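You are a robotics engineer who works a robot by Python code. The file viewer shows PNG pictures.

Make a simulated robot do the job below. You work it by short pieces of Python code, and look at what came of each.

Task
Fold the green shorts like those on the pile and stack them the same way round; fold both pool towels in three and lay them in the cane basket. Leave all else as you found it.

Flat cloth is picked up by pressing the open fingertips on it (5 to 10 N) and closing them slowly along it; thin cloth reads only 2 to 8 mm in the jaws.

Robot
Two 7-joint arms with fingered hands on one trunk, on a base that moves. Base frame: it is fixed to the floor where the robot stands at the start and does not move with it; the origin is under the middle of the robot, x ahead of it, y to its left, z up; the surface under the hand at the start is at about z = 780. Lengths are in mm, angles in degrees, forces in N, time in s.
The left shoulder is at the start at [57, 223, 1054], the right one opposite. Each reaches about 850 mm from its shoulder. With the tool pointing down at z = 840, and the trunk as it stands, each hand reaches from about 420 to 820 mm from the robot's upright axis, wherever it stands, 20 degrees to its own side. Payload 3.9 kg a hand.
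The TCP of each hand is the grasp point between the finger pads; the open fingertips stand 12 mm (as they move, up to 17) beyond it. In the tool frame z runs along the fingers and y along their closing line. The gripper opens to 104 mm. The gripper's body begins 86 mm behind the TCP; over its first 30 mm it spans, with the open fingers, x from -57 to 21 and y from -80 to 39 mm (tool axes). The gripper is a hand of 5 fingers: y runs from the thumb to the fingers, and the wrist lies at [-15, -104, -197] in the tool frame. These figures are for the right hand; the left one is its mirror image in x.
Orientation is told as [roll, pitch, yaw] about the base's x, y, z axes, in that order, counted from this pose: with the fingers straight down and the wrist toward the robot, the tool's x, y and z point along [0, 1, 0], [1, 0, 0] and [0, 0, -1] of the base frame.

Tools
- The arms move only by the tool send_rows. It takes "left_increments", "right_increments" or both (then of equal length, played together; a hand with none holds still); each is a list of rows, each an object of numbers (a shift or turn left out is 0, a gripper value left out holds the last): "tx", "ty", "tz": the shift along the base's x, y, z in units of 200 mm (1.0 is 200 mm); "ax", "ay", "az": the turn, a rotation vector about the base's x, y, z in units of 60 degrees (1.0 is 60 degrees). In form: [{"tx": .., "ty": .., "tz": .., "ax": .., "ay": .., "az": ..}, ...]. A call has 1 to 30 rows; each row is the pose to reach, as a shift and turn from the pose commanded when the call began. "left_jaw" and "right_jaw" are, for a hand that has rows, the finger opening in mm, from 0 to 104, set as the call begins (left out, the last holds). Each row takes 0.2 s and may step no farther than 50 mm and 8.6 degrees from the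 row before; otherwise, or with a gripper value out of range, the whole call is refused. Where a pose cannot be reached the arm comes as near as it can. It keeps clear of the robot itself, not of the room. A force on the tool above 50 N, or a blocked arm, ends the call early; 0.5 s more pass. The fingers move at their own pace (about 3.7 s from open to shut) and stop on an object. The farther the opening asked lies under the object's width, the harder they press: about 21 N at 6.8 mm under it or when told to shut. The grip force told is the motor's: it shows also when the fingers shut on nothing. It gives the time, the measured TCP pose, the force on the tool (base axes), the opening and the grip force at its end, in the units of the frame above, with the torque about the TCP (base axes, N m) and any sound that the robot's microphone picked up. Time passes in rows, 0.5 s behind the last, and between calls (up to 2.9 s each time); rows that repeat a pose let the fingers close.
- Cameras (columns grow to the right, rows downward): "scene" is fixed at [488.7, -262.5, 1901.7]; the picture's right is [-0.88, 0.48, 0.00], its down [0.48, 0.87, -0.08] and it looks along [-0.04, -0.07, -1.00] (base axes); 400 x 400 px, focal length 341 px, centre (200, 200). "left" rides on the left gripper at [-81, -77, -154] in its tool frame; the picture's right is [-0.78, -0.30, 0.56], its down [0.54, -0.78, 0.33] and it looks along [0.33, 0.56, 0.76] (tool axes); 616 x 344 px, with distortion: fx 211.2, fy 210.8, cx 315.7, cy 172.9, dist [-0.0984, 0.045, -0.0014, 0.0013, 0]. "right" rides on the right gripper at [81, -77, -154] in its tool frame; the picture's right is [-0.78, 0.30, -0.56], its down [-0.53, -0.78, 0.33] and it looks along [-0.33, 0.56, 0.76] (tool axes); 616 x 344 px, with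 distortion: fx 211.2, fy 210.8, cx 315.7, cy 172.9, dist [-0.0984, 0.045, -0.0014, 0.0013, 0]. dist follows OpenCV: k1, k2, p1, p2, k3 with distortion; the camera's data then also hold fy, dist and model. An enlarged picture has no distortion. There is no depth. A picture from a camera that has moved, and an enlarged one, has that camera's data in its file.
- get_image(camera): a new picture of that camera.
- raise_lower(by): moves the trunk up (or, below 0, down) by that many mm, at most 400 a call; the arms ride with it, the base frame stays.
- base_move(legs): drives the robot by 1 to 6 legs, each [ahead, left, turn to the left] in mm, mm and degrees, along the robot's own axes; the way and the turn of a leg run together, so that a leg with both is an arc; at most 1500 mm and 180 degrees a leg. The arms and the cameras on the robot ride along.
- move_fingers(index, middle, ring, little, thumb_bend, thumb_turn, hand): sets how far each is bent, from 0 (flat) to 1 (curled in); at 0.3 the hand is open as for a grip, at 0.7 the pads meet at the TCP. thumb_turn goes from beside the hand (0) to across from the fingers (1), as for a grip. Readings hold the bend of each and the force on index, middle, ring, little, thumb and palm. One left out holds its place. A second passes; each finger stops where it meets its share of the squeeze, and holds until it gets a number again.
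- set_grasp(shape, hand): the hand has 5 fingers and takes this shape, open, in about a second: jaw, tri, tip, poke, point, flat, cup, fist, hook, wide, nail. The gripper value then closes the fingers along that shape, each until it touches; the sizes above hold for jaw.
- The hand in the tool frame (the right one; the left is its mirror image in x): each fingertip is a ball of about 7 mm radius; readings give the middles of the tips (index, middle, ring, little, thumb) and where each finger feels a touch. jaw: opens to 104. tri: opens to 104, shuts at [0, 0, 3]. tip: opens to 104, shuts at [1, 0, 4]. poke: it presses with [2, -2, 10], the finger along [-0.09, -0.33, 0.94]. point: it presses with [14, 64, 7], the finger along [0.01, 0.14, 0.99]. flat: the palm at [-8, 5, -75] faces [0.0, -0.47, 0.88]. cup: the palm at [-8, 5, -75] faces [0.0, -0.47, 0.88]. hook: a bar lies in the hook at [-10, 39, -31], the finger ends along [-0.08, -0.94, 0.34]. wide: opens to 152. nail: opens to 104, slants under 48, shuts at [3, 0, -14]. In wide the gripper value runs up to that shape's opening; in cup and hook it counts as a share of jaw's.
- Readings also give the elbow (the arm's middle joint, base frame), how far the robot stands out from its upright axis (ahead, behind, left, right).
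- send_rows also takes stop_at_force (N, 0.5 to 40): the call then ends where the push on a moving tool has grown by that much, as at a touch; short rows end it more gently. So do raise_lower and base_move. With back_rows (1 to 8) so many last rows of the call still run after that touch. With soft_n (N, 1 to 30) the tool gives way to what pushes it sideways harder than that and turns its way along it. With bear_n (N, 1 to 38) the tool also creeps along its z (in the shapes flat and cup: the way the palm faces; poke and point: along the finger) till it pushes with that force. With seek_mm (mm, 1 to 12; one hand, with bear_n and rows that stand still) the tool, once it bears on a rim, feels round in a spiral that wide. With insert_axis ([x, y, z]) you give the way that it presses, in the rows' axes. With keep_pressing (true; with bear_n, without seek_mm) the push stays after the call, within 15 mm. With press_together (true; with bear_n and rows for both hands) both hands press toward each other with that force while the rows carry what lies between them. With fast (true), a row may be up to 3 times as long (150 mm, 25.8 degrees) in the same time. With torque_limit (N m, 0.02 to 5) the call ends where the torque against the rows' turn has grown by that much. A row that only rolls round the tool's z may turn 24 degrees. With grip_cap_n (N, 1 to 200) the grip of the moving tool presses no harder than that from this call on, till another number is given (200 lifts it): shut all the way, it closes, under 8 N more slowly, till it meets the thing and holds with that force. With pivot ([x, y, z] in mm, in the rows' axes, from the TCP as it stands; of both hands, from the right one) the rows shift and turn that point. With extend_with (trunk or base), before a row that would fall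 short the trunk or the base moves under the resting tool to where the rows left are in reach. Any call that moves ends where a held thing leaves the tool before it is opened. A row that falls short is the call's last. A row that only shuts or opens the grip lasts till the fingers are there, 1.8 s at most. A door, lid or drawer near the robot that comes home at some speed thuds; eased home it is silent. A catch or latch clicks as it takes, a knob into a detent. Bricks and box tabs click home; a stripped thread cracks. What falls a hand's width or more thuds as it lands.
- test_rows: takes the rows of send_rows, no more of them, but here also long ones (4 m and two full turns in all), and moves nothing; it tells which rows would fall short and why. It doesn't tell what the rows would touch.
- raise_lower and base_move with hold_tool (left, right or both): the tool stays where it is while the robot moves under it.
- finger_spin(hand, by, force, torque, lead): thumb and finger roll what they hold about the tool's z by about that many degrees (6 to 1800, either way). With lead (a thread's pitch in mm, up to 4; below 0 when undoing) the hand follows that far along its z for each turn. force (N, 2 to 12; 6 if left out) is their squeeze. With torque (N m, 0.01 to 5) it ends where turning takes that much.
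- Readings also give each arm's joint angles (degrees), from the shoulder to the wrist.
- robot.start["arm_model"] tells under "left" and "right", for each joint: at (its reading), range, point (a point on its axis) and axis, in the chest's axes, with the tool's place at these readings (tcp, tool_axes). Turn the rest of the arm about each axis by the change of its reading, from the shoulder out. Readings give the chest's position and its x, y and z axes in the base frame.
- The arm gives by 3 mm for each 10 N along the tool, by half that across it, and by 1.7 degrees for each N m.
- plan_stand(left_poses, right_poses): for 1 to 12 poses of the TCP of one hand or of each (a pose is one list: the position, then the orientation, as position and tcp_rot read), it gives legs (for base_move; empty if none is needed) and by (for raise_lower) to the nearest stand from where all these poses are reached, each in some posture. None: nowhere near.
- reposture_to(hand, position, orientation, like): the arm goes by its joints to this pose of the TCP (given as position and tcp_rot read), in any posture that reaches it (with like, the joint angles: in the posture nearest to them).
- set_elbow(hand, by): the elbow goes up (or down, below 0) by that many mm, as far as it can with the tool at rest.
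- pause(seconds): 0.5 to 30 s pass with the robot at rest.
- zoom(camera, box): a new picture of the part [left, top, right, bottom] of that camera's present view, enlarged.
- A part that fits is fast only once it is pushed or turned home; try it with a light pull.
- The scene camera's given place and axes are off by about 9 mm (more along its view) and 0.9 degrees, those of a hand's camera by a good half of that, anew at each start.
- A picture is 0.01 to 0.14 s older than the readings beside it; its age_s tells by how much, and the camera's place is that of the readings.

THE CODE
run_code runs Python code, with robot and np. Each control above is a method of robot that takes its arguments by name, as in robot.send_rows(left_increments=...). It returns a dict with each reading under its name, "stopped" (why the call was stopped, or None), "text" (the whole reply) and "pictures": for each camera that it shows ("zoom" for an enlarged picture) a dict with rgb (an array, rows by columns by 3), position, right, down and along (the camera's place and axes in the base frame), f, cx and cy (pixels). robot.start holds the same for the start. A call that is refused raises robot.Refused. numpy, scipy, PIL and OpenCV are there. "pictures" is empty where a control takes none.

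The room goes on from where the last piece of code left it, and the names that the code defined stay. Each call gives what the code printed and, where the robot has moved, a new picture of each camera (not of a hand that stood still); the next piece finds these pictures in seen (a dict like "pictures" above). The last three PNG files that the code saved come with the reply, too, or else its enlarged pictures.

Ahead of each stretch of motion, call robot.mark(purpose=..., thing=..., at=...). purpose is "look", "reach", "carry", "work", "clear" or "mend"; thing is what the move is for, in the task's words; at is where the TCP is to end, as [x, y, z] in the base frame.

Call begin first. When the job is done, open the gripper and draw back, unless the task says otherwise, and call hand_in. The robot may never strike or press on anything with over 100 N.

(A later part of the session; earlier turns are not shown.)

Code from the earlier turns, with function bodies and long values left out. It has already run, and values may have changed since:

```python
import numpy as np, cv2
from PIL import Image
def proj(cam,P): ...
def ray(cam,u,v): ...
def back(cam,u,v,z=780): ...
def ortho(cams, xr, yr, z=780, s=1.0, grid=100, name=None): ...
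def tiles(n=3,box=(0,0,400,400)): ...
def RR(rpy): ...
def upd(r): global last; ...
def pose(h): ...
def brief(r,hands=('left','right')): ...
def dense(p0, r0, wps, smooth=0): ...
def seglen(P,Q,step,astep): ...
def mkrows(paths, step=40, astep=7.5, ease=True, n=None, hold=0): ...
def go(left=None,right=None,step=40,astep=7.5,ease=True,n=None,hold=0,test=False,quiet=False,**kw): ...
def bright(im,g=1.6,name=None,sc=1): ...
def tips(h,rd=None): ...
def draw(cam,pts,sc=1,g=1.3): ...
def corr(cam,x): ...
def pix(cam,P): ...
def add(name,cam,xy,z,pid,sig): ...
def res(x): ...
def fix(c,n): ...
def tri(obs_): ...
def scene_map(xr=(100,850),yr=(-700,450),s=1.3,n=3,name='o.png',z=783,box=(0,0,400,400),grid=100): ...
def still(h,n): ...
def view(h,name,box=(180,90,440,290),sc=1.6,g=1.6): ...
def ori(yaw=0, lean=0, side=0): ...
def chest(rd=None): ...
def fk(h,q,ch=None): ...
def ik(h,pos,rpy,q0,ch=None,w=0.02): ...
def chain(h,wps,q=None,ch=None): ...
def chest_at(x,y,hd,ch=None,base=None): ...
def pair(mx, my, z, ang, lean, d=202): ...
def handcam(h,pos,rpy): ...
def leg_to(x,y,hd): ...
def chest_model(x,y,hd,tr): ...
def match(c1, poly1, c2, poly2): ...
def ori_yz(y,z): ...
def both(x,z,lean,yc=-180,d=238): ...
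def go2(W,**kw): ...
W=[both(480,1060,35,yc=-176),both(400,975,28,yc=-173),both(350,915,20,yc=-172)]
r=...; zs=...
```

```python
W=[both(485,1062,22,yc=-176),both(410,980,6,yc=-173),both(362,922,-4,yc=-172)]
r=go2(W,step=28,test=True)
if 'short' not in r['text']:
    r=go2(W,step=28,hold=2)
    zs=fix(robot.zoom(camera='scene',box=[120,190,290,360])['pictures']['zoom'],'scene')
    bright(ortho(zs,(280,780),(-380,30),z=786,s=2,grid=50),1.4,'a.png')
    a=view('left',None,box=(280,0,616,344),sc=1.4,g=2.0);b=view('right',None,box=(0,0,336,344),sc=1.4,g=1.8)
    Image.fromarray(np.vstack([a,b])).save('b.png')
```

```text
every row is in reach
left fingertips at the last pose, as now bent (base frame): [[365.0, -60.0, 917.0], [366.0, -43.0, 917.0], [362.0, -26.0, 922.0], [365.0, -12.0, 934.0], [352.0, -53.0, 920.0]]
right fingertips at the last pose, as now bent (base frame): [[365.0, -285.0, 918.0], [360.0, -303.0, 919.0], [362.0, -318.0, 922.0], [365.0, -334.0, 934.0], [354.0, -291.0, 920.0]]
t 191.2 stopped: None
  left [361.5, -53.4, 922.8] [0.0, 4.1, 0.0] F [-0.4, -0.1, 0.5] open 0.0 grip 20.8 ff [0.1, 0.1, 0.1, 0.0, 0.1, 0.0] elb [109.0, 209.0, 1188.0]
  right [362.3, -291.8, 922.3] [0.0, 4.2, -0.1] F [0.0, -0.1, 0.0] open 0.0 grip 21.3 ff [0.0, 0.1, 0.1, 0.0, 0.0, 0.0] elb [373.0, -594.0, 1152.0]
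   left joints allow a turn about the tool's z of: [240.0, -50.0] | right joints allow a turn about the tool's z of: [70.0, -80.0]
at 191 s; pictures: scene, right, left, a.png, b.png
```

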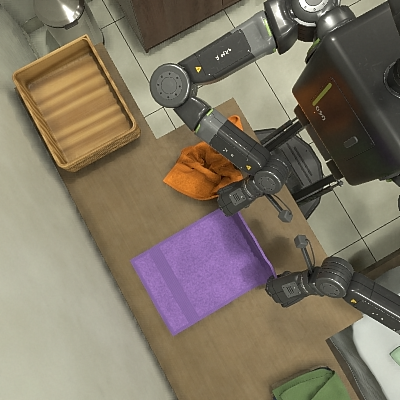

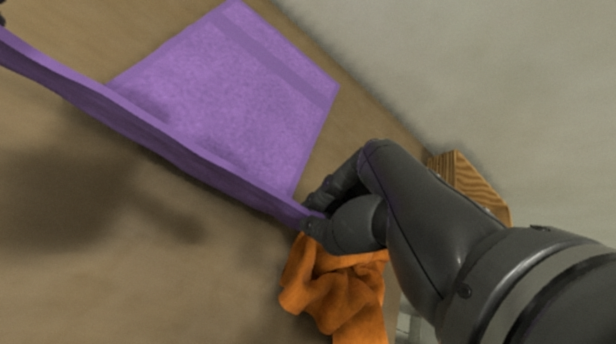

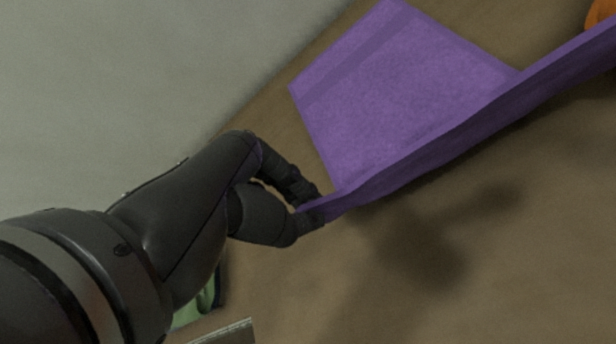

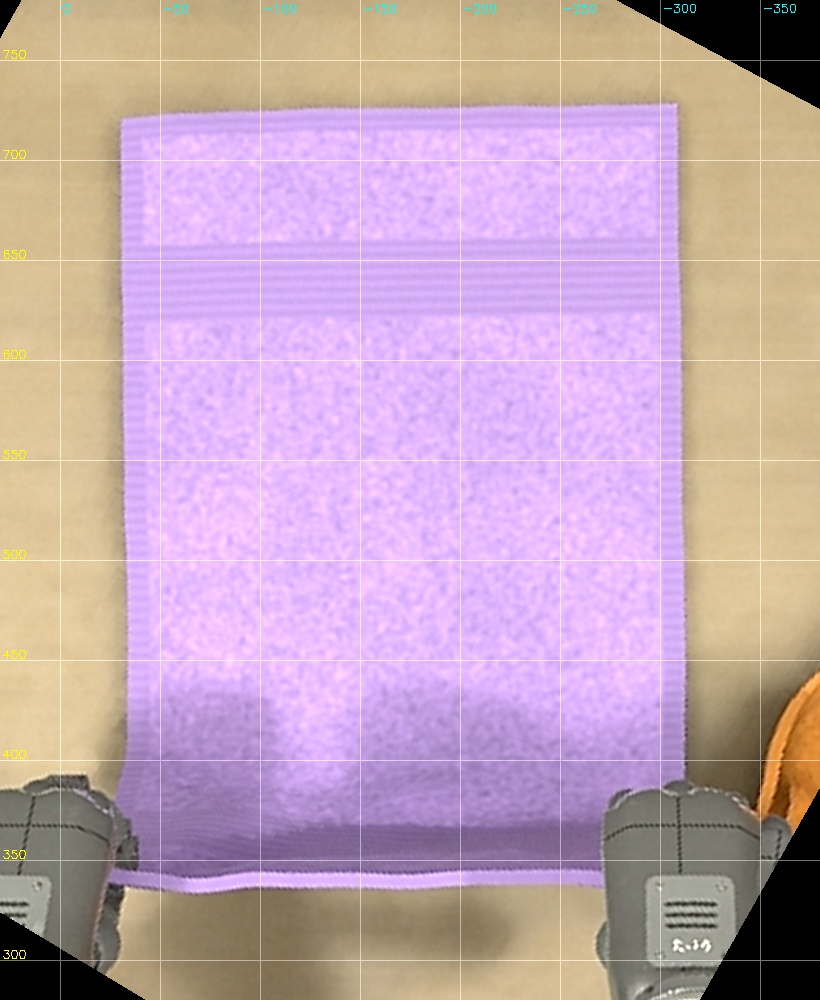

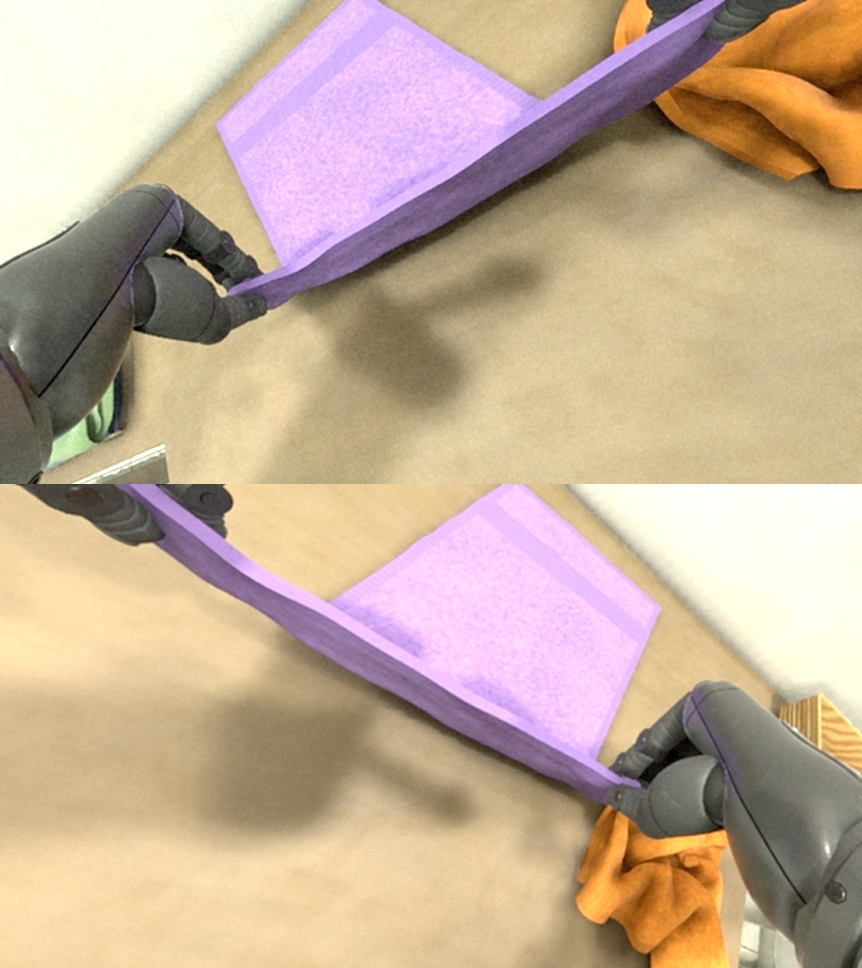

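```python
robot.mark(purpose='work',thing='purple pool towel, fold the near third over',at=[524,-290,817])
W=[both(412,922,-14,yc=-171),both(470,893,-25,yc=-171),both(508,852,-34,yc=-171),both(523,819,-38,yc=-171)]
r=go2(W,step=22,test=True)
if 'short' not in r['text']:
    r=go2(W,step=22,hold=1)
    zs=fix(robot.zoom(camera='scene',box=[120,190,290,360])['pictures']['zoom'],'scene')
    bright(ortho(zs,(330,780),(-380,30),z=792,s=2,grid=50),1.2,'a.png')
```

```text
every row is in reach
left fingertips at the last pose, as now bent (base frame): [[523.0, -59.0, 812.0], [525.0, -42.0, 811.0], [523.0, -25.0, 818.0], [532.0, -10.0, 827.0], [514.0, -52.0, 822.0]]
right fingertips at the last pose, as now bent (base frame): [[523.0, -283.0, 813.0], [519.0, -301.0, 818.0], [523.0, -316.0, 819.0], [532.0, -332.0, 827.0], [515.0, -289.0, 821.0]]
t 193.9 stopped: None
  left [523.7, -52.7, 818.3] [0.0, 37.8, -0.1] F [-0.3, -0.1, 1.0] open 0.0 grip 20.5 ff [0.0, 0.0, 0.0, 0.0, 0.0, 0.0] elb [284.0, 72.0, 1096.0]
  right [523.5, -289.3, 818.9] [0.1, 38.2, 0.2] F [0.0, -0.3, 0.0] open 0.0 grip 20.7 ff [0.1, 0.0, 0.0, 0.1, 0.1, 0.1] elb [361.0, -518.0, 1122.0]
   left joints allow a turn about the tool's z of: [60.0, -80.0] | right joints allow a turn about the tool's z of: [30.0, -60.0]
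at 194 s; pictures: scene, right, left, a.png
```

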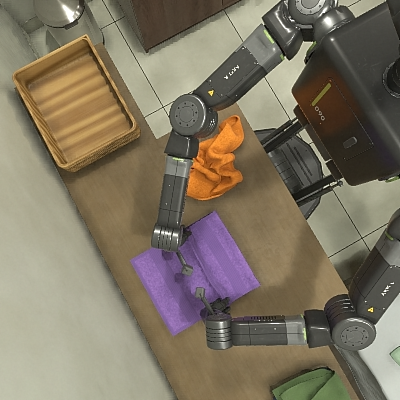

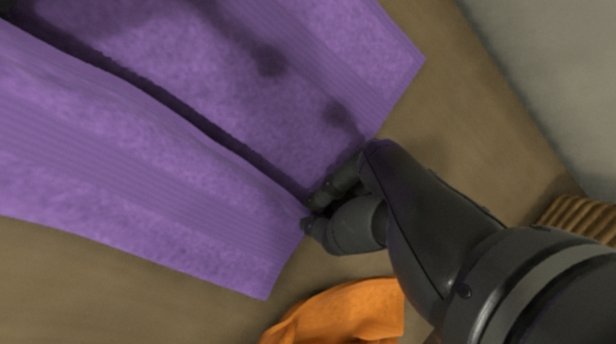

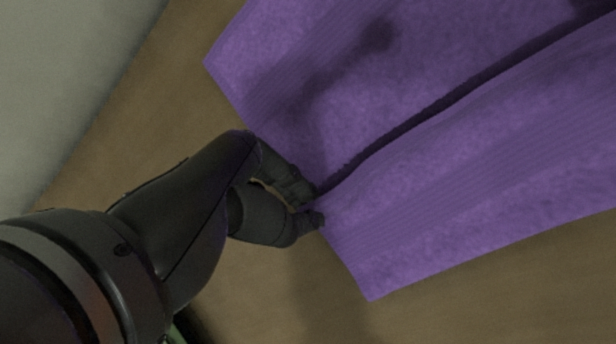

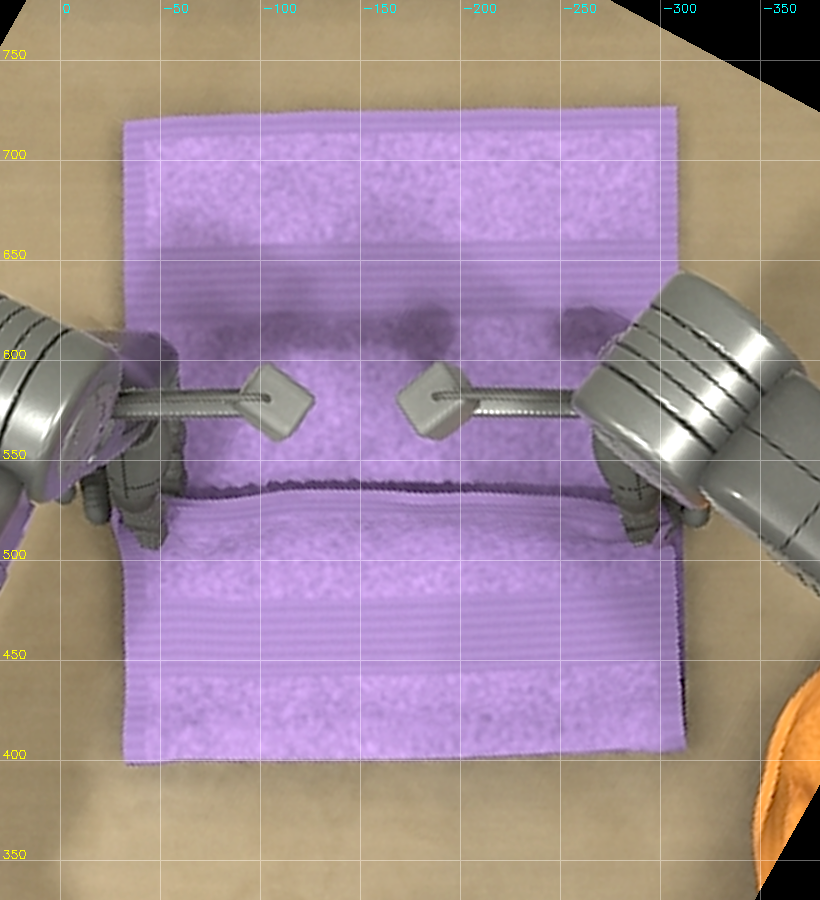

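```python
robot.mark(purpose='clear',thing='purple pool towel',at=[565,-290,835])
r=go2([both(525,816,-38,yc=-171),both(529,816,-38,yc=-171),both(566,826,-36,yc=-171)],n=7,ease=False,left_jaw=36,right_jaw=36,quiet=True)
robot.mark(purpose='reach',thing='purple pool towel, far corners',at=[709,-287,794])
Lw=[((620,-52,862),ori(0,-20)),((695,-53,845),ori(0,0)),((704,-53,802),ori(0,0))]
Rw=[((620,-289,862),ori(0,-20)),((700,-287,845),ori(0,0)),((710,-287,802),ori(0,0))]
r=go(left=Lw,right=Rw,step=30,test=True)
if 'short' not in r['text']:
    r=go(left=Lw,right=Rw,step=30)
    a=view('left',None,box=(220,110,440,300),sc=1.3,g=2.0);b=view('right',None,box=(180,110,400,300),sc=1.3,g=1.8)
    Image.fromarray(np.vstack([a,b])).save('b.png')
```

```text
right hand would fall short: row 7, 8 (row 7: the arm is stretched; short by 15.0 mm and 0.0 degrees; the last pose is in reach with the trunk moved by -150.0 mm; with extend_with the robot looks for a place from which the rows are in reach)
left fingertips at the last pose, as now bent (base frame): [[729.0, -59.0, 798.0], [729.0, -42.0, 798.0], [729.0, -26.0, 802.0], [732.0, -10.0, 814.0], [678.0, -53.0, 799.0]]
right fingertips at the last pose, as now bent (base frame): [[735.0, -281.0, 798.0], [735.0, -298.0, 799.0], [735.0, -314.0, 802.0], [737.0, -329.0, 815.0], [683.0, -287.0, 799.0]]
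at 197 s; pictures: scene, right, left
```

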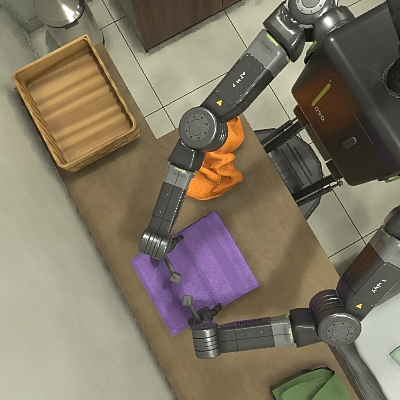

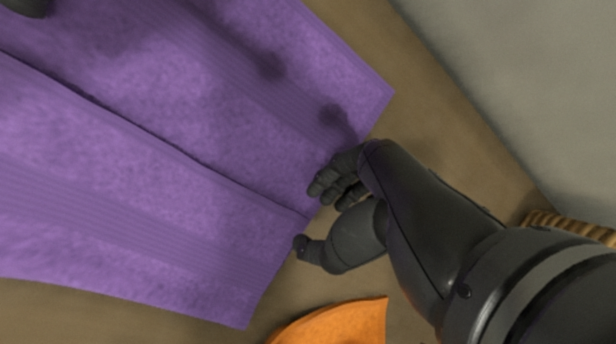

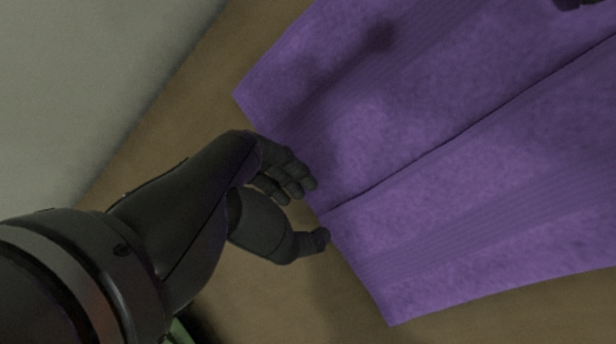

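```python
r=go(left=[((620,-52,865),ori(0,-20)),((700,-53,895),ori(0,0))],right=[((620,-289,865),ori(0,-20)),((705,-287,895),ori(0,0))],step=32,quiet=True)
r=upd(robot.raise_lower(by=-70));brief(r)
r=go(left=[((704,-53,802),ori(0,0))],right=[((710,-287,802),ori(0,0))],step=20,quiet=True)
r=upd(robot.send_rows(**still('left',5),**still('right',5),bear_n=7));brief(r);print(tips('left')[[0,1,4]],tips('right')[[0,1,4]])
a=view('left',None,box=(220,110,440,300),sc=1.3,g=2.0);b=view('right',None,box=(180,110,400,300),sc=1.3,g=1.8)
Image.fromarray(np.vstack([a,b])).save('b.png')
```

```text
t 199.8 stopped: None
  left [699.1, -53.1, 825.7] [-0.3, 0.2, -0.2] F [-0.1, 0.3, 0.5] open 35.8 grip 0.1 ff [0.0, 0.1, 0.1, 0.1, 0.1, 0.0] elb [300.0, 33.0, 995.0]
  right [703.5, -288.0, 825.9] [-0.1, 0.2, 0.2] F [0.2, 0.0, -0.1] open 36.7 grip 0.2 ff [0.0, 0.0, 0.0, 0.0, 0.0, 0.0] elb [358.0, -489.0, 1033.0]
   
t 202.3 stopped: None
  left [704.4, -53.3, 793.0] [0.4, 0.0, 0.3] F [-0.9, 0.4, 7.0] open 36.4 grip 0.0 ff [0.1, 0.0, 0.1, 0.0, 0.1, 0.0] elb [302.0, 20.0, 990.0]
  right [710.3, -285.3, 793.9] [0.3, 0.1, 0.3] F [0.1, -0.3, 7.4] open 35.8 grip 0.1 ff [0.0, 0.0, 0.0, 0.1, 0.1, 0.0] elb [356.0, -468.0, 1044.0]
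   left joints allow a turn about the tool's z of: [50.0, -70.0] | right joints allow a turn about the tool's z of: [10.0, -40.0]
[[730.2 -58.3 789.5]
 [729.  -41.6 789.2]
 [678.3 -52.8 790.1]] [[ 737.5 -278.9  789.7]
 [ 736.3 -296.2  791.2]
 [ 685.5 -287.1  790.3]]
at 202 s; pictures: scene, right, left, b.png
```

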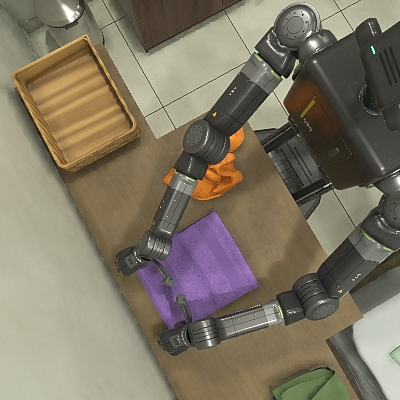

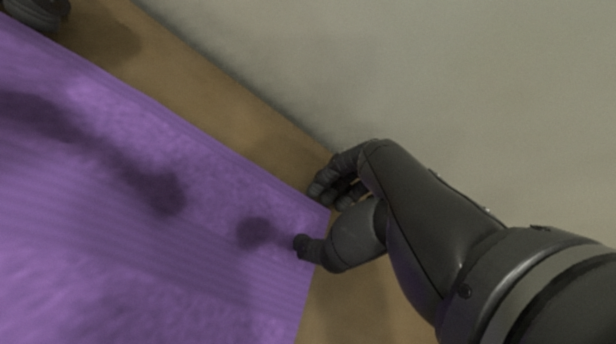

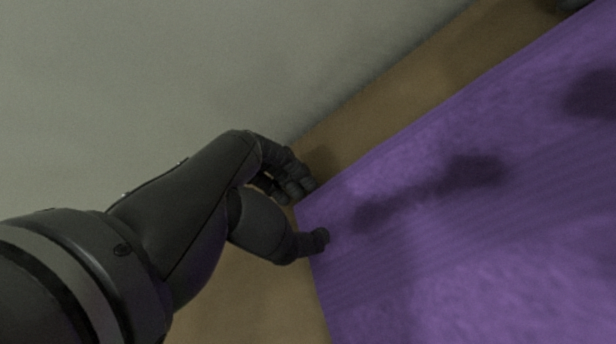

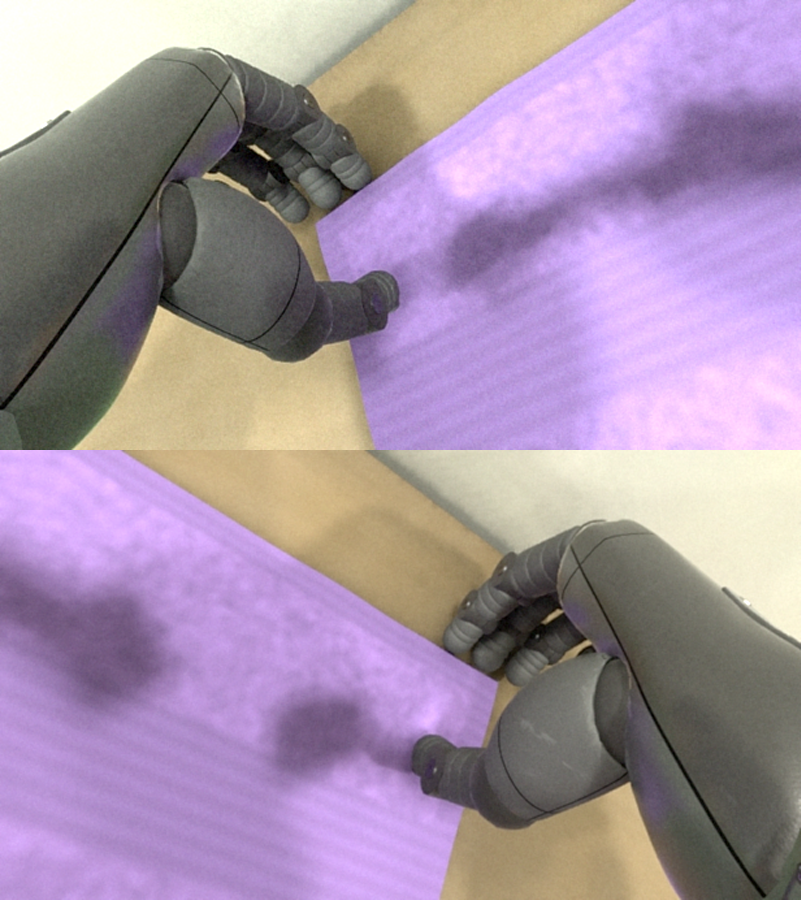

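```python
r=upd(robot.send_rows(**still('left',8),**still('right',8),left_jaw=0,right_jaw=0,bear_n=7));brief(r);print(r['left_fingertips'],r['right_fingertips'])
robot.mark(purpose='work',thing='purple pool towel, fold the far third over',at=[685,-286,850])
r=go(left=[((680,-53,852),ori(0,12))],right=[((686,-286,852),ori(0,12))],step=22)
a=view('left',None,box=(220,60,500,300),sc=1.3,g=2.0);b=view('right',None,box=(120,60,400,300),sc=1.3,g=1.8)
Image.fromarray(np.vstack([a,b])).save('b.png')
```

```text
t 205.6 stopped: None
  left [704.4, -52.7, 793.1] [0.0, -0.3, 0.3] F [-1.2, 0.2, 6.2] open 0.0 grip 20.7 ff [0.1, 0.1, 0.0, 0.0, 0.0, 0.0] elb [301.0, 21.0, 989.0]
  right [710.2, -285.6, 793.8] [0.4, 0.0, 0.3] F [-1.0, -0.6, 7.5] open 0.0 grip 20.8 ff [0.0, 0.0, 0.1, 0.1, 0.0, 0.1] elb [356.0, -468.0, 1044.0]
   left joints allow a turn about the tool's z of: [50.0, -70.0] | right joints allow a turn about the tool's z of: [10.0, -40.0]
[[-7.0, 0.6, 3.1], [7.0, -0.4, 4.3], [27.6, -0.3, 0.7], [43.0, 1.4, -12.4], [-0.6, -16.0, 3.4]] [[7.1, -0.5, 2.8], [-6.3, -0.1, 3.9], [-27.0, 0.1, -0.1], [-42.7, 2.5, -11.7], [1.2, -17.5, 2.4]]
t 207.6 stopped: None
  left [679.1, -53.3, 848.3] [0.2, -11.9, -0.1] F [0.0, -0.5, 0.1] open 0.0 grip 20.6 ff [0.1, 0.0, 0.0, 0.0, 0.0, 0.1] elb [254.0, 63.0, 972.0]
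  right [686.7, -286.2, 847.7] [-0.4, -12.3, -0.2] F [-0.1, 0.2, 0.0] open 0.0 grip 21.1 ff [0.1, 0.0, 0.1, 0.0, 0.0, 0.0] elb [358.0, -543.0, 1022.0]
   left joints allow a turn about the tool's z of: [90.0, -120.0] | right joints allow a turn about the tool's z of: [50.0, -90.0]
at 208 s; pictures: scene, right, left, b.png
```

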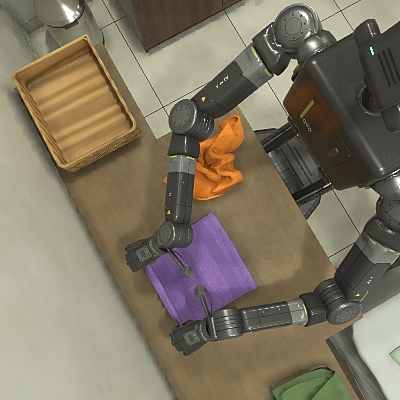

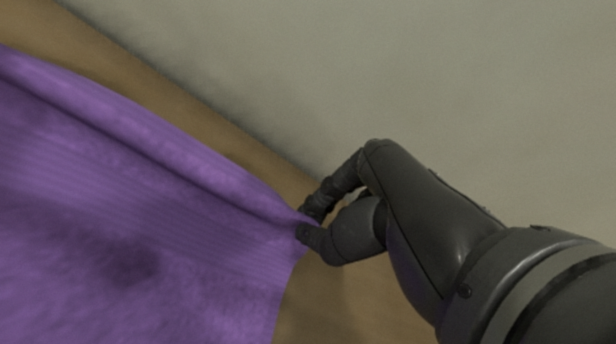

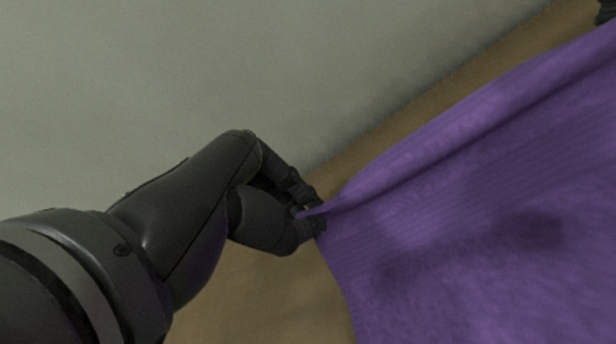

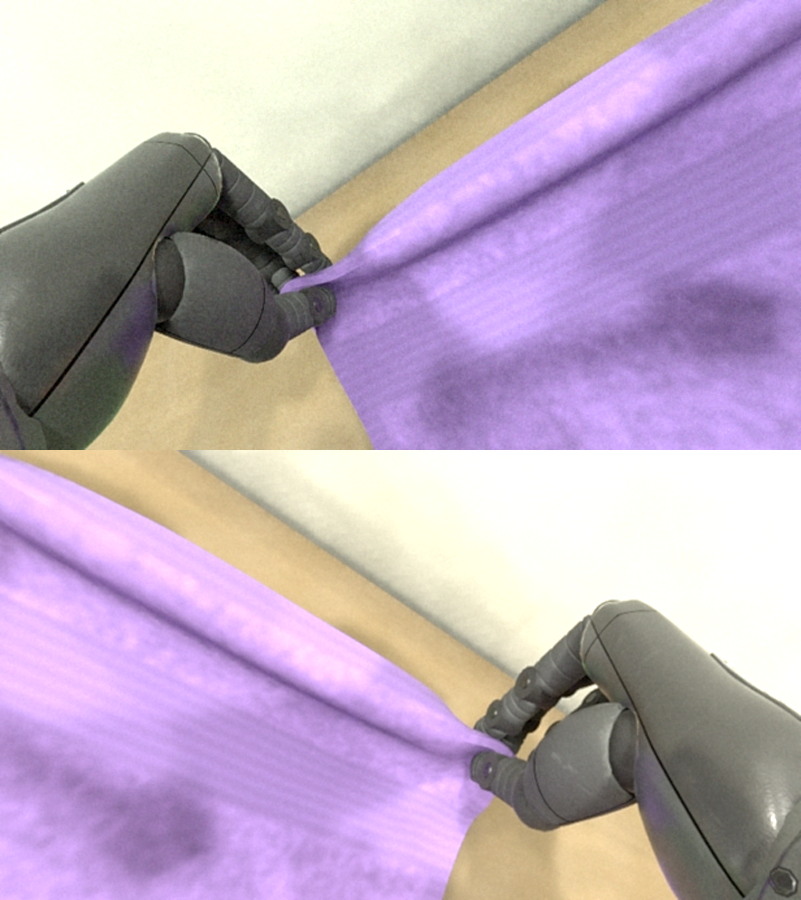

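```python
robot.mark(purpose='work',thing='purple pool towel, fold the far third over',at=[462,-288,830])
Lw=[((630,-53,890),ori(0,24)),((560,-53,903),ori(0,35)),((495,-54,878),ori(0,45)),((456,-54,832),ori(0,50))]
Rw=[((636,-286,890),ori(0,24)),((566,-287,903),ori(0,35)),((501,-288,878),ori(0,45)),((462,-288,832),ori(0,50))]
r=go(left=Lw,right=Rw,step=24,test=True)
if 'short' not in r['text']:
    r=go(left=Lw,right=Rw,step=24,hold=1)
    zs=fix(robot.zoom(camera='scene',box=[140,190,290,340])['pictures']['zoom'],'scene')
    bright(ortho(zs,(330,650),(-380,30),z=797,s=2.4,grid=50),1.2,'a.png')
```

```text
every row is in reach
left fingertips at the last pose, as now bent (base frame): [[461.0, -59.0, 830.0], [459.0, -41.0, 829.0], [458.0, -27.0, 831.0], [448.0, -11.0, 841.0], [450.0, -54.0, 819.0]]
right fingertips at the last pose, as now bent (base frame): [[463.0, -282.0, 830.0], [465.0, -296.0, 830.0], [462.0, -316.0, 832.0], [454.0, -331.0, 841.0], [454.0, -288.0, 818.0]]
t 211.4 stopped: None
  left [456.4, -53.8, 831.9] [-0.3, -49.7, 0.4] F [-0.2, -0.8, 0.2] open 0.0 grip 21.0 ff [0.0, 0.1, 0.0, 0.1, 0.0, 0.0] elb [-63.0, -15.0, 895.0]
  right [461.9, -288.7, 832.6] [-0.1, -49.9, 0.3] F [0.3, 1.1, 0.5] open 0.0 grip 21.2 ff [0.0, 0.0, 0.0, 0.0, 0.0, 0.1] elb [268.1, -605.0, 922.0]
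   left joints allow a turn about the tool's z of: [80.0, -30.0] | right joints allow a turn about the tool's z of: [60.0, -150.0]
at 211 s; pictures: scene, right, left, a.png
```

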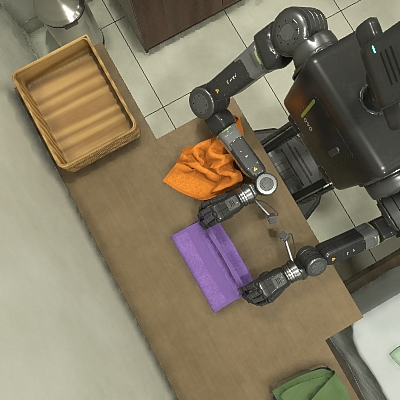

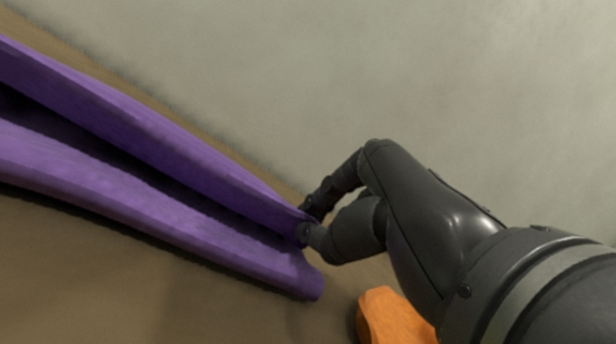

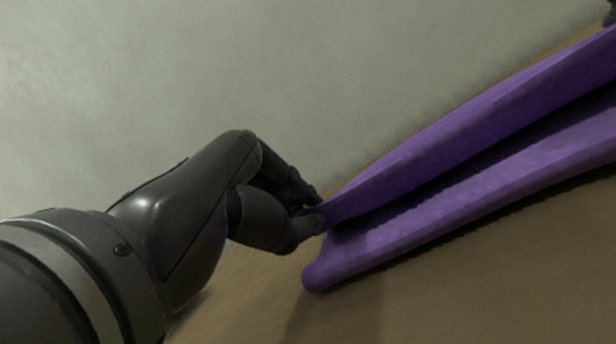

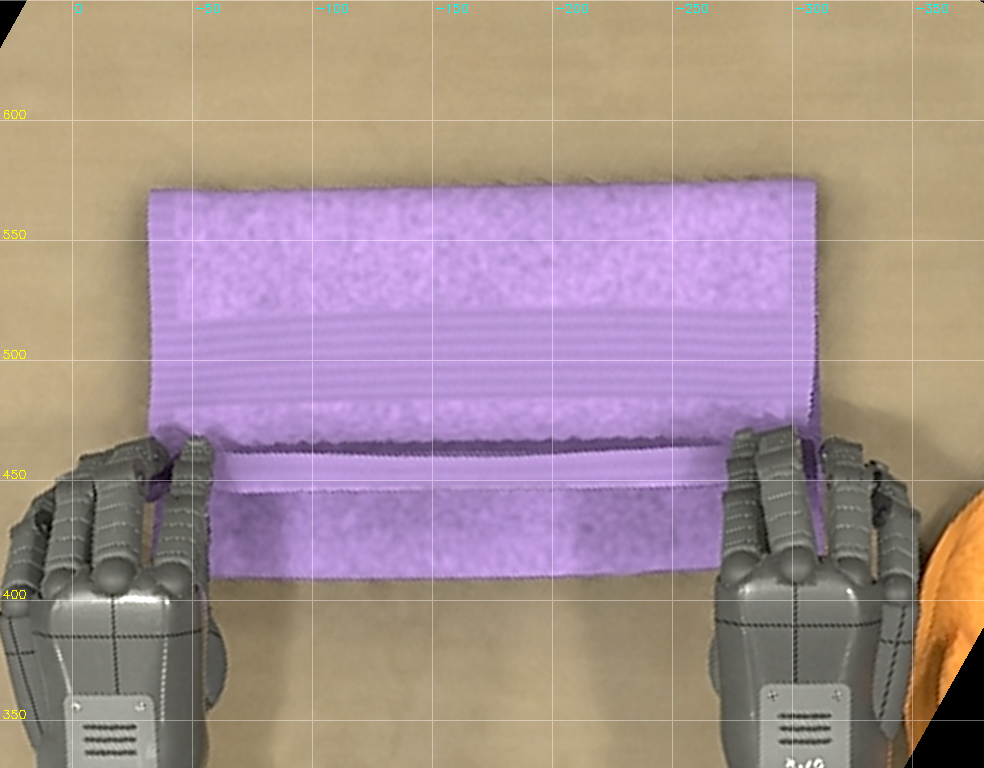

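```python
robot.mark(purpose='clear',thing='purple pool towel',at=[405,-288,845])
Lw=[((453,-54,828),ori(0,50)),((450,-54,828),ori(0,48)),((400,-54,838),ori(0,35))]
Rw=[((459,-288,828),ori(0,50)),((456,-288,828),ori(0,48)),((406,-288,838),ori(0,35))]
r=go(left=Lw,right=Rw,n=9,ease=False,left_jaw=42,right_jaw=42,hold=2)
zs=fix(robot.zoom(camera='scene',box=[140,190,290,340])['pictures']['zoom'],'scene')
bright(ortho(zs,(330,650),(-380,30),z=800,s=2.4,grid=50),1.2,'a.png')
a=view('left',None,box=(250,60,616,320),sc=1.3,g=2.0);b=view('right',None,box=(0,60,366,320),sc=1.3,g=1.8)
Image.fromarray(np.vstack([a,b])).save('b.png')
```

```text
t 213.6 stopped: None
  left [400.1, -54.0, 838.1] [0.0, -35.5, -0.2] F [-0.1, 0.1, 0.1] open 42.6 grip 0.2 ff [0.1, 0.0, 0.1, 0.0, 0.1, 0.0] elb [-77.0, 78.0, 955.0]
  right [405.9, -288.1, 838.1] [0.4, -35.3, -0.4] F [0.2, 0.2, 0.2] open 42.0 grip 0.1 ff [0.1, 0.0, 0.1, 0.1, 0.0, 0.0] elb [241.0, -603.0, 905.0]
   left joints allow a turn about the tool's z of: [60.0, -50.0] | right joints allow a turn about the tool's z of: [50.0, -140.0]
at 214 s; pictures: scene, right, left, a.png, b.png
```

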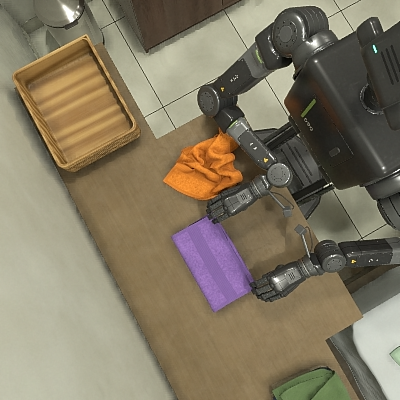

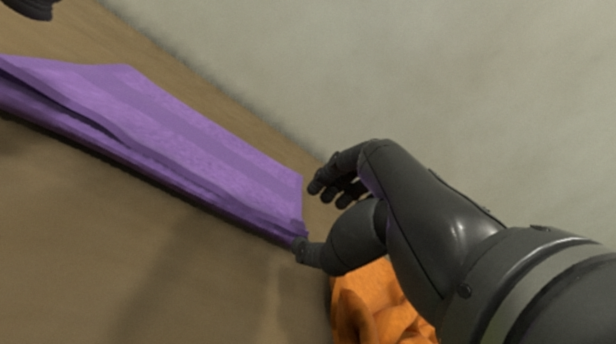

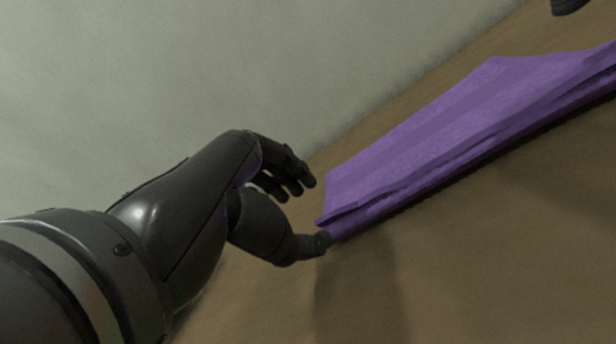

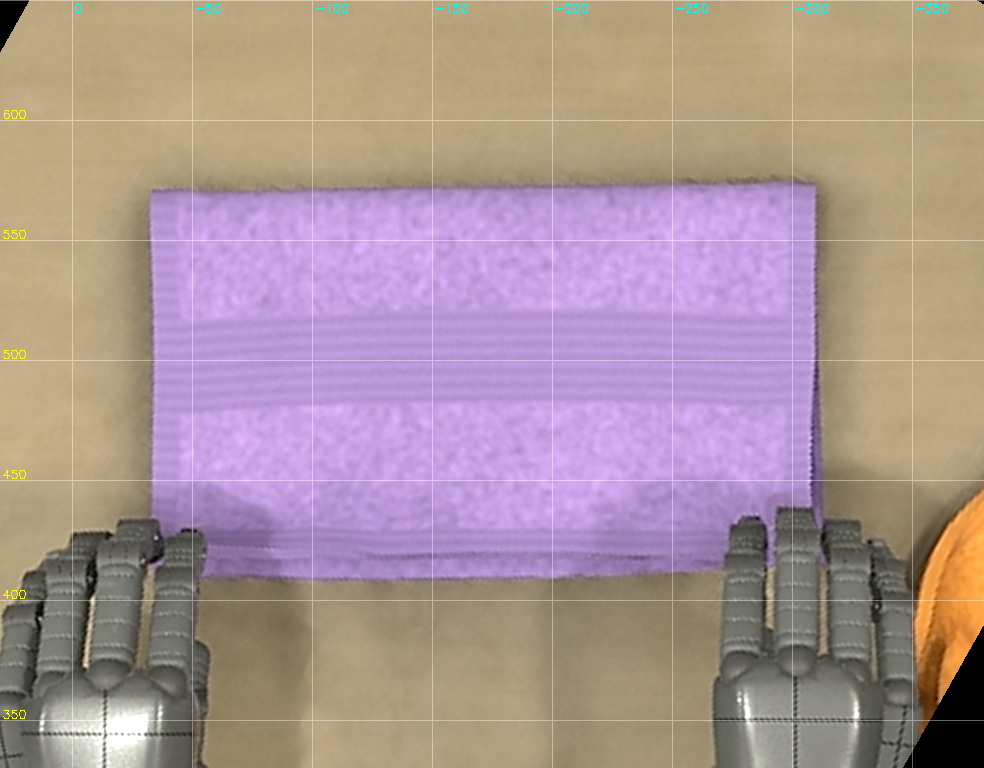

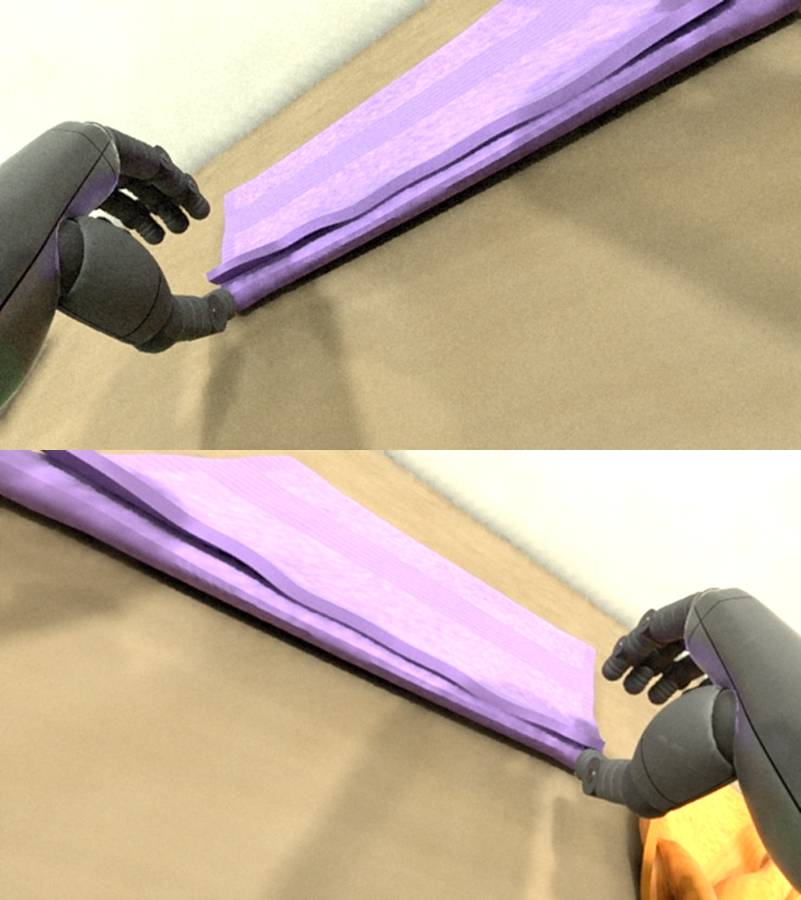

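```python
robot.mark(purpose='reach',thing='purple pool towel, folded',at=[432,-257,797])
Lw=[((425,-80,845),ori(-12,14)),((430,-87,803),ori(-15,7))]
Rw=[((428,-264,845),ori(12,14)),((432,-257,803),ori(15,7))]
r=go(left=Lw,right=Rw,step=22,test=True)
if 'short' not in r['text']:
    r=go(left=Lw,right=Rw,step=22,left_jaw=48,right_jaw=48,quiet=True)
    r=upd(robot.send_rows(**still('left',5),**still('right',5),bear_n=7));brief(r);print(tips('left')[[0,1,4]],tips('right')[[0,1,4]])
    a=view('left',None,box=(220,110,440,300),sc=1.3,g=2.0);b=view('right',None,box=(180,110,400,300),sc=1.3,g=1.8)
    Image.fromarray(np.vstack([a,b])).save('b.png')
```

```text
every row is in reach
left fingertips at the last pose, as now bent (base frame): [[456.0, -100.0, 802.0], [461.0, -84.0, 803.0], [465.0, -68.0, 807.0], [469.0, -54.0, 819.0], [403.0, -80.0, 797.0]]
right fingertips at the last pose, as now bent (base frame): [[458.0, -244.0, 802.0], [462.0, -260.0, 802.0], [467.0, -276.0, 806.0], [470.0, -290.0, 818.0], [405.0, -264.0, 796.0]]
t 217.7 stopped: None
  left [432.1, -87.6, 796.1] [0.1, -7.3, -15.2] F [-0.7, 0.4, 5.3] open 47.6 grip 0.1 ff [0.1, 0.0, 0.0, 0.1, 0.8, 0.1] elb [84.0, 158.0, 991.0]
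  right [433.1, -256.3, 796.0] [0.0, -7.1, 15.0] F [-0.5, -0.6, 5.5] open 47.9 grip 0.1 ff [0.0, 0.1, 0.1, 0.1, 0.9, 0.0] elb [274.0, -601.0, 927.0]
   left joints allow a turn about the tool's z of: [230.0, -110.0] | right joints allow a turn about the tool's z of: [50.0, -240.0]
[[ 461.1 -101.8  796.7]
 [ 465.3  -84.8  795.1]
 [ 401.8  -77.9  789.8]] [[ 461.4 -243.   796.2]
 [ 466.  -259.2  797.2]
 [ 402.7 -264.2  789.3]]
at 218 s; pictures: scene, right, left, b.png
```

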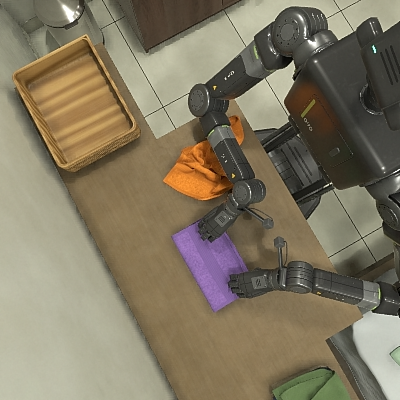

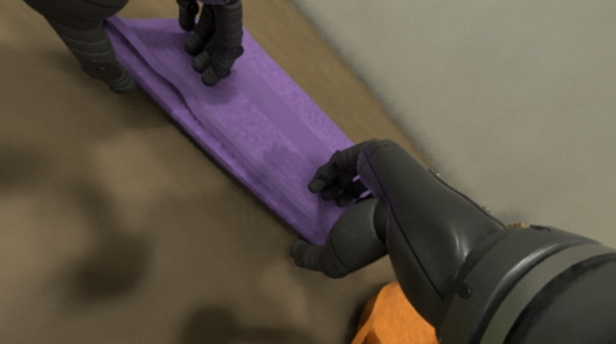

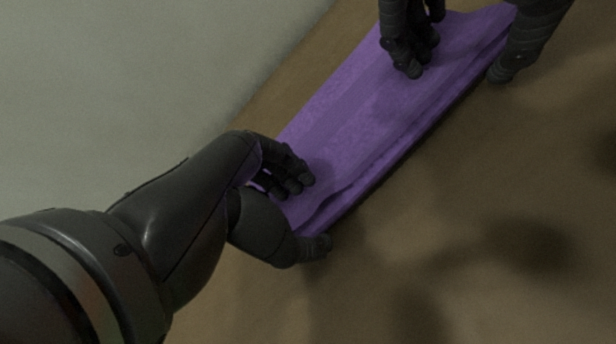

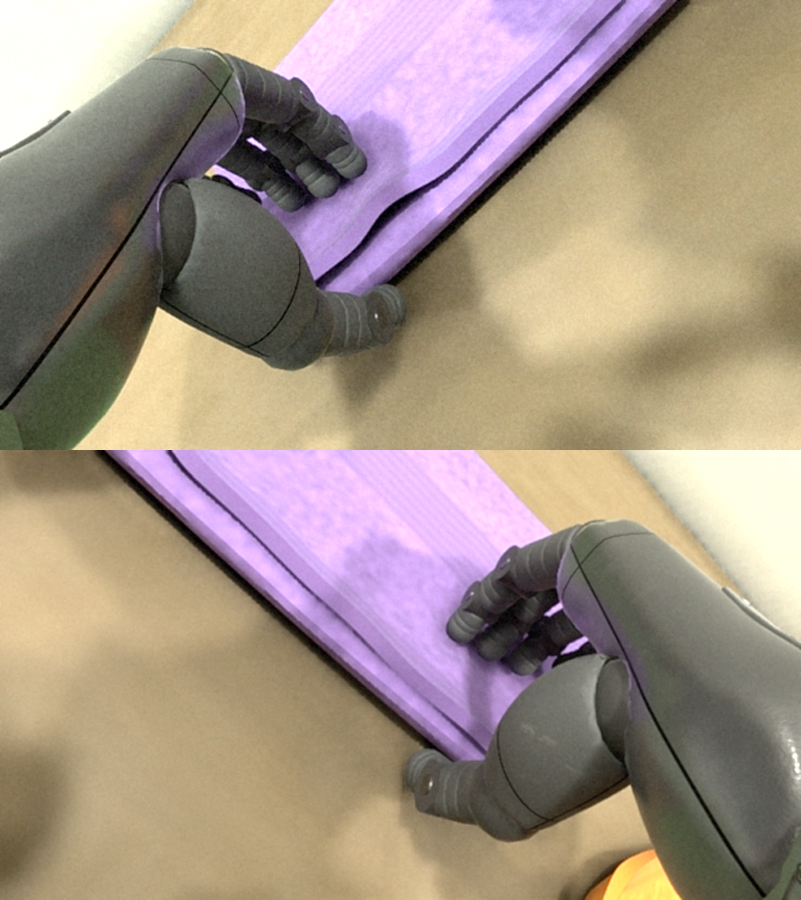

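```python
r=upd(robot.send_rows(left_increments=[dict(ax=.26*3/60,ay=.97*3/60)]*10,right_increments=[dict(ax=-.26*3/60,ay=.97*3/60)]*10,left_jaw=0,right_jaw=0,bear_n=7));brief(r)
robot.mark(purpose='carry',thing='purple pool towel',at=[445,-257,870])
r=go(left=[((447,-87,872),ori(-15,12))],right=[((448,-257,872),ori(15,12))],step=22)
a=view('left',None,box=(220,0,560,300),sc=1.3,g=2.0);b=view('right',None,box=(60,0,400,300),sc=1.3,g=1.8)
Image.fromarray(np.vstack([a,b])).save('b.png')
```

```text
t 220.2 stopped: None
  left [432.7, -89.2, 798.7] [0.0, -4.7, -15.4] F [1.4, -3.5, 8.1] open 0.6 grip 20.9 ff [0.0, 0.0, 0.0, 0.0, 0.0, 0.0] elb [95.0, 157.0, 991.0]
  right [433.4, -254.6, 798.2] [-0.1, -4.2, 15.2] F [1.6, 3.5, 6.1] open 9.8 grip 20.8 ff [0.1, 0.0, 0.0, 0.0, 0.0, 0.0] elb [279.0, -595.0, 929.0]
   left joints allow a turn about the tool's z of: [220.0, -100.0] | right joints allow a turn about the tool's z of: [50.0, -230.0]
t 221.9 stopped: None
  left [446.1, -87.1, 867.6] [-0.3, -10.8, -14.7] F [0.1, -4.3, 0.3] open 0.0 grip 20.9 ff [0.0, 0.0, 0.1, 0.0, 0.1, 0.1] elb [98.0, 172.0, 1013.0]
  right [447.7, -257.3, 867.7] [0.1, -11.7, 15.1] F [-0.1, 4.3, -0.4] open 6.7 grip 21.2 ff [0.1, 0.0, 0.0, 0.0, 0.1, 0.0] elb [296.0, -598.0, 945.0]
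   left joints allow a turn about the tool's z of: [230.0, -70.0] | right joints allow a turn about the tool's z of: [40.0, -250.0]
at 222 s; pictures: scene, right, left, b.png
```

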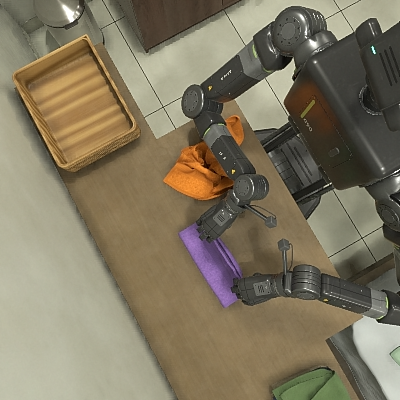

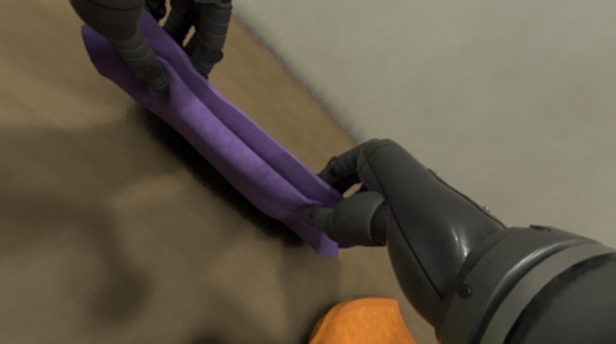

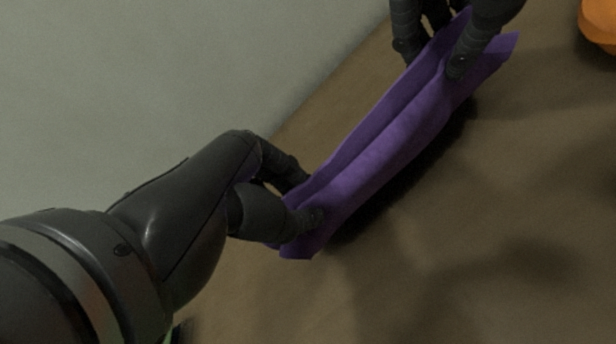

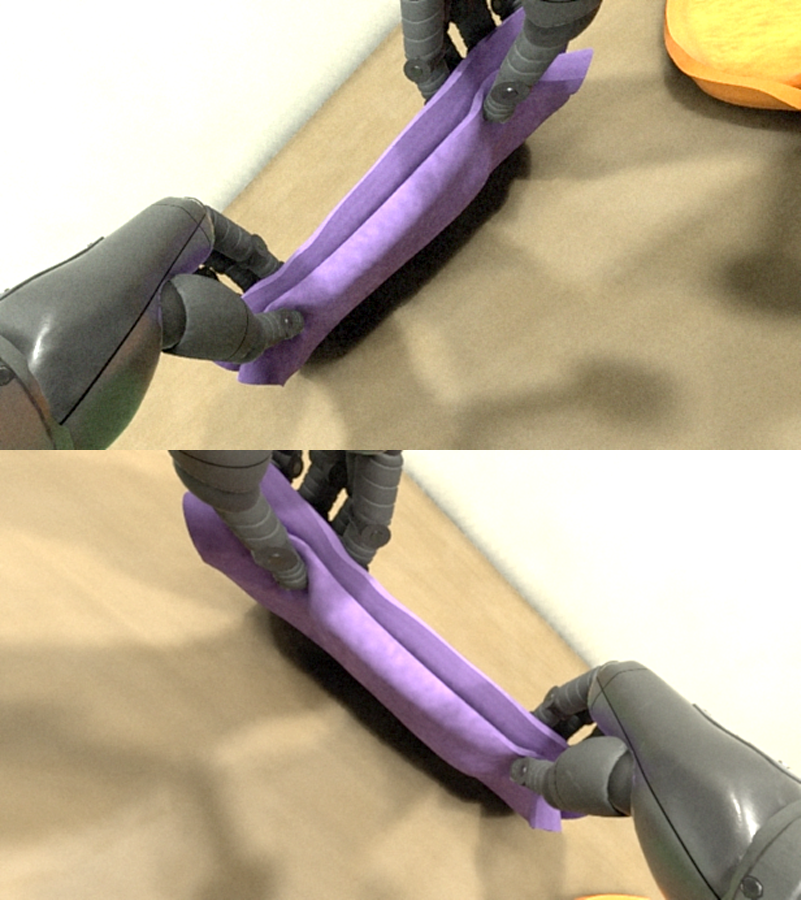

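```python
robot.mark(purpose='carry',thing='purple pool towel',at=[640,-912,1050])
r=go(left=[((490,-105,980),ori(-15,15)),((560,-170,1055),ori(-15,15))],right=[((491,-269,980),ori(15,15)),((561,-334,1055),ori(15,15))],step=30)
r=upd(robot.base_move(legs=[leg_to(48,-790,0.6)]));brief(r);print(r['robot x, y, heading'])
```

```text
t 225.1 stopped: None
  left [559.8, -168.2, 1055.4] [0.4, -15.2, -15.0] F [0.2, -0.9, 0.1] open 0.0 grip 21.2 ff [0.0, 0.0, 0.0, 0.0, 0.0, 0.0] elb [288.0, 83.0, 1030.0]
  right [562.0, -335.4, 1054.9] [0.0, -14.7, 14.8] F [0.1, 1.0, -0.2] open 6.7 grip 20.8 ff [0.0, 0.0, 0.0, 0.0, 0.0, 0.0] elb [363.0, -637.0, 1054.0]
   left joints allow a turn about the tool's z of: [210.0, -40.0] | right joints allow a turn about the tool's z of: [30.0, -210.0]
t 228.4 stopped: None
  left [557.2, -628.2, 1055.4] [0.4, -15.1, -15.1] F [-0.2, -1.0, 0.0] open 0.0 grip 20.9 ff [0.1, 0.0, 0.1, 0.0, 0.1, 0.1] elb [285.9, -376.0, 1030.0]
  right [559.1, -795.3, 1054.7] [0.1, -14.7, 14.7] F [0.0, 1.2, -0.2] open 6.7 grip 20.6 ff [0.1, 0.0, 0.0, 0.1, 0.1, 0.1] elb [360.0, -1096.0, 1054.0]
   
[46.6, -794.4, 0.4]
at 229 s; pictures: scene, right, left
```

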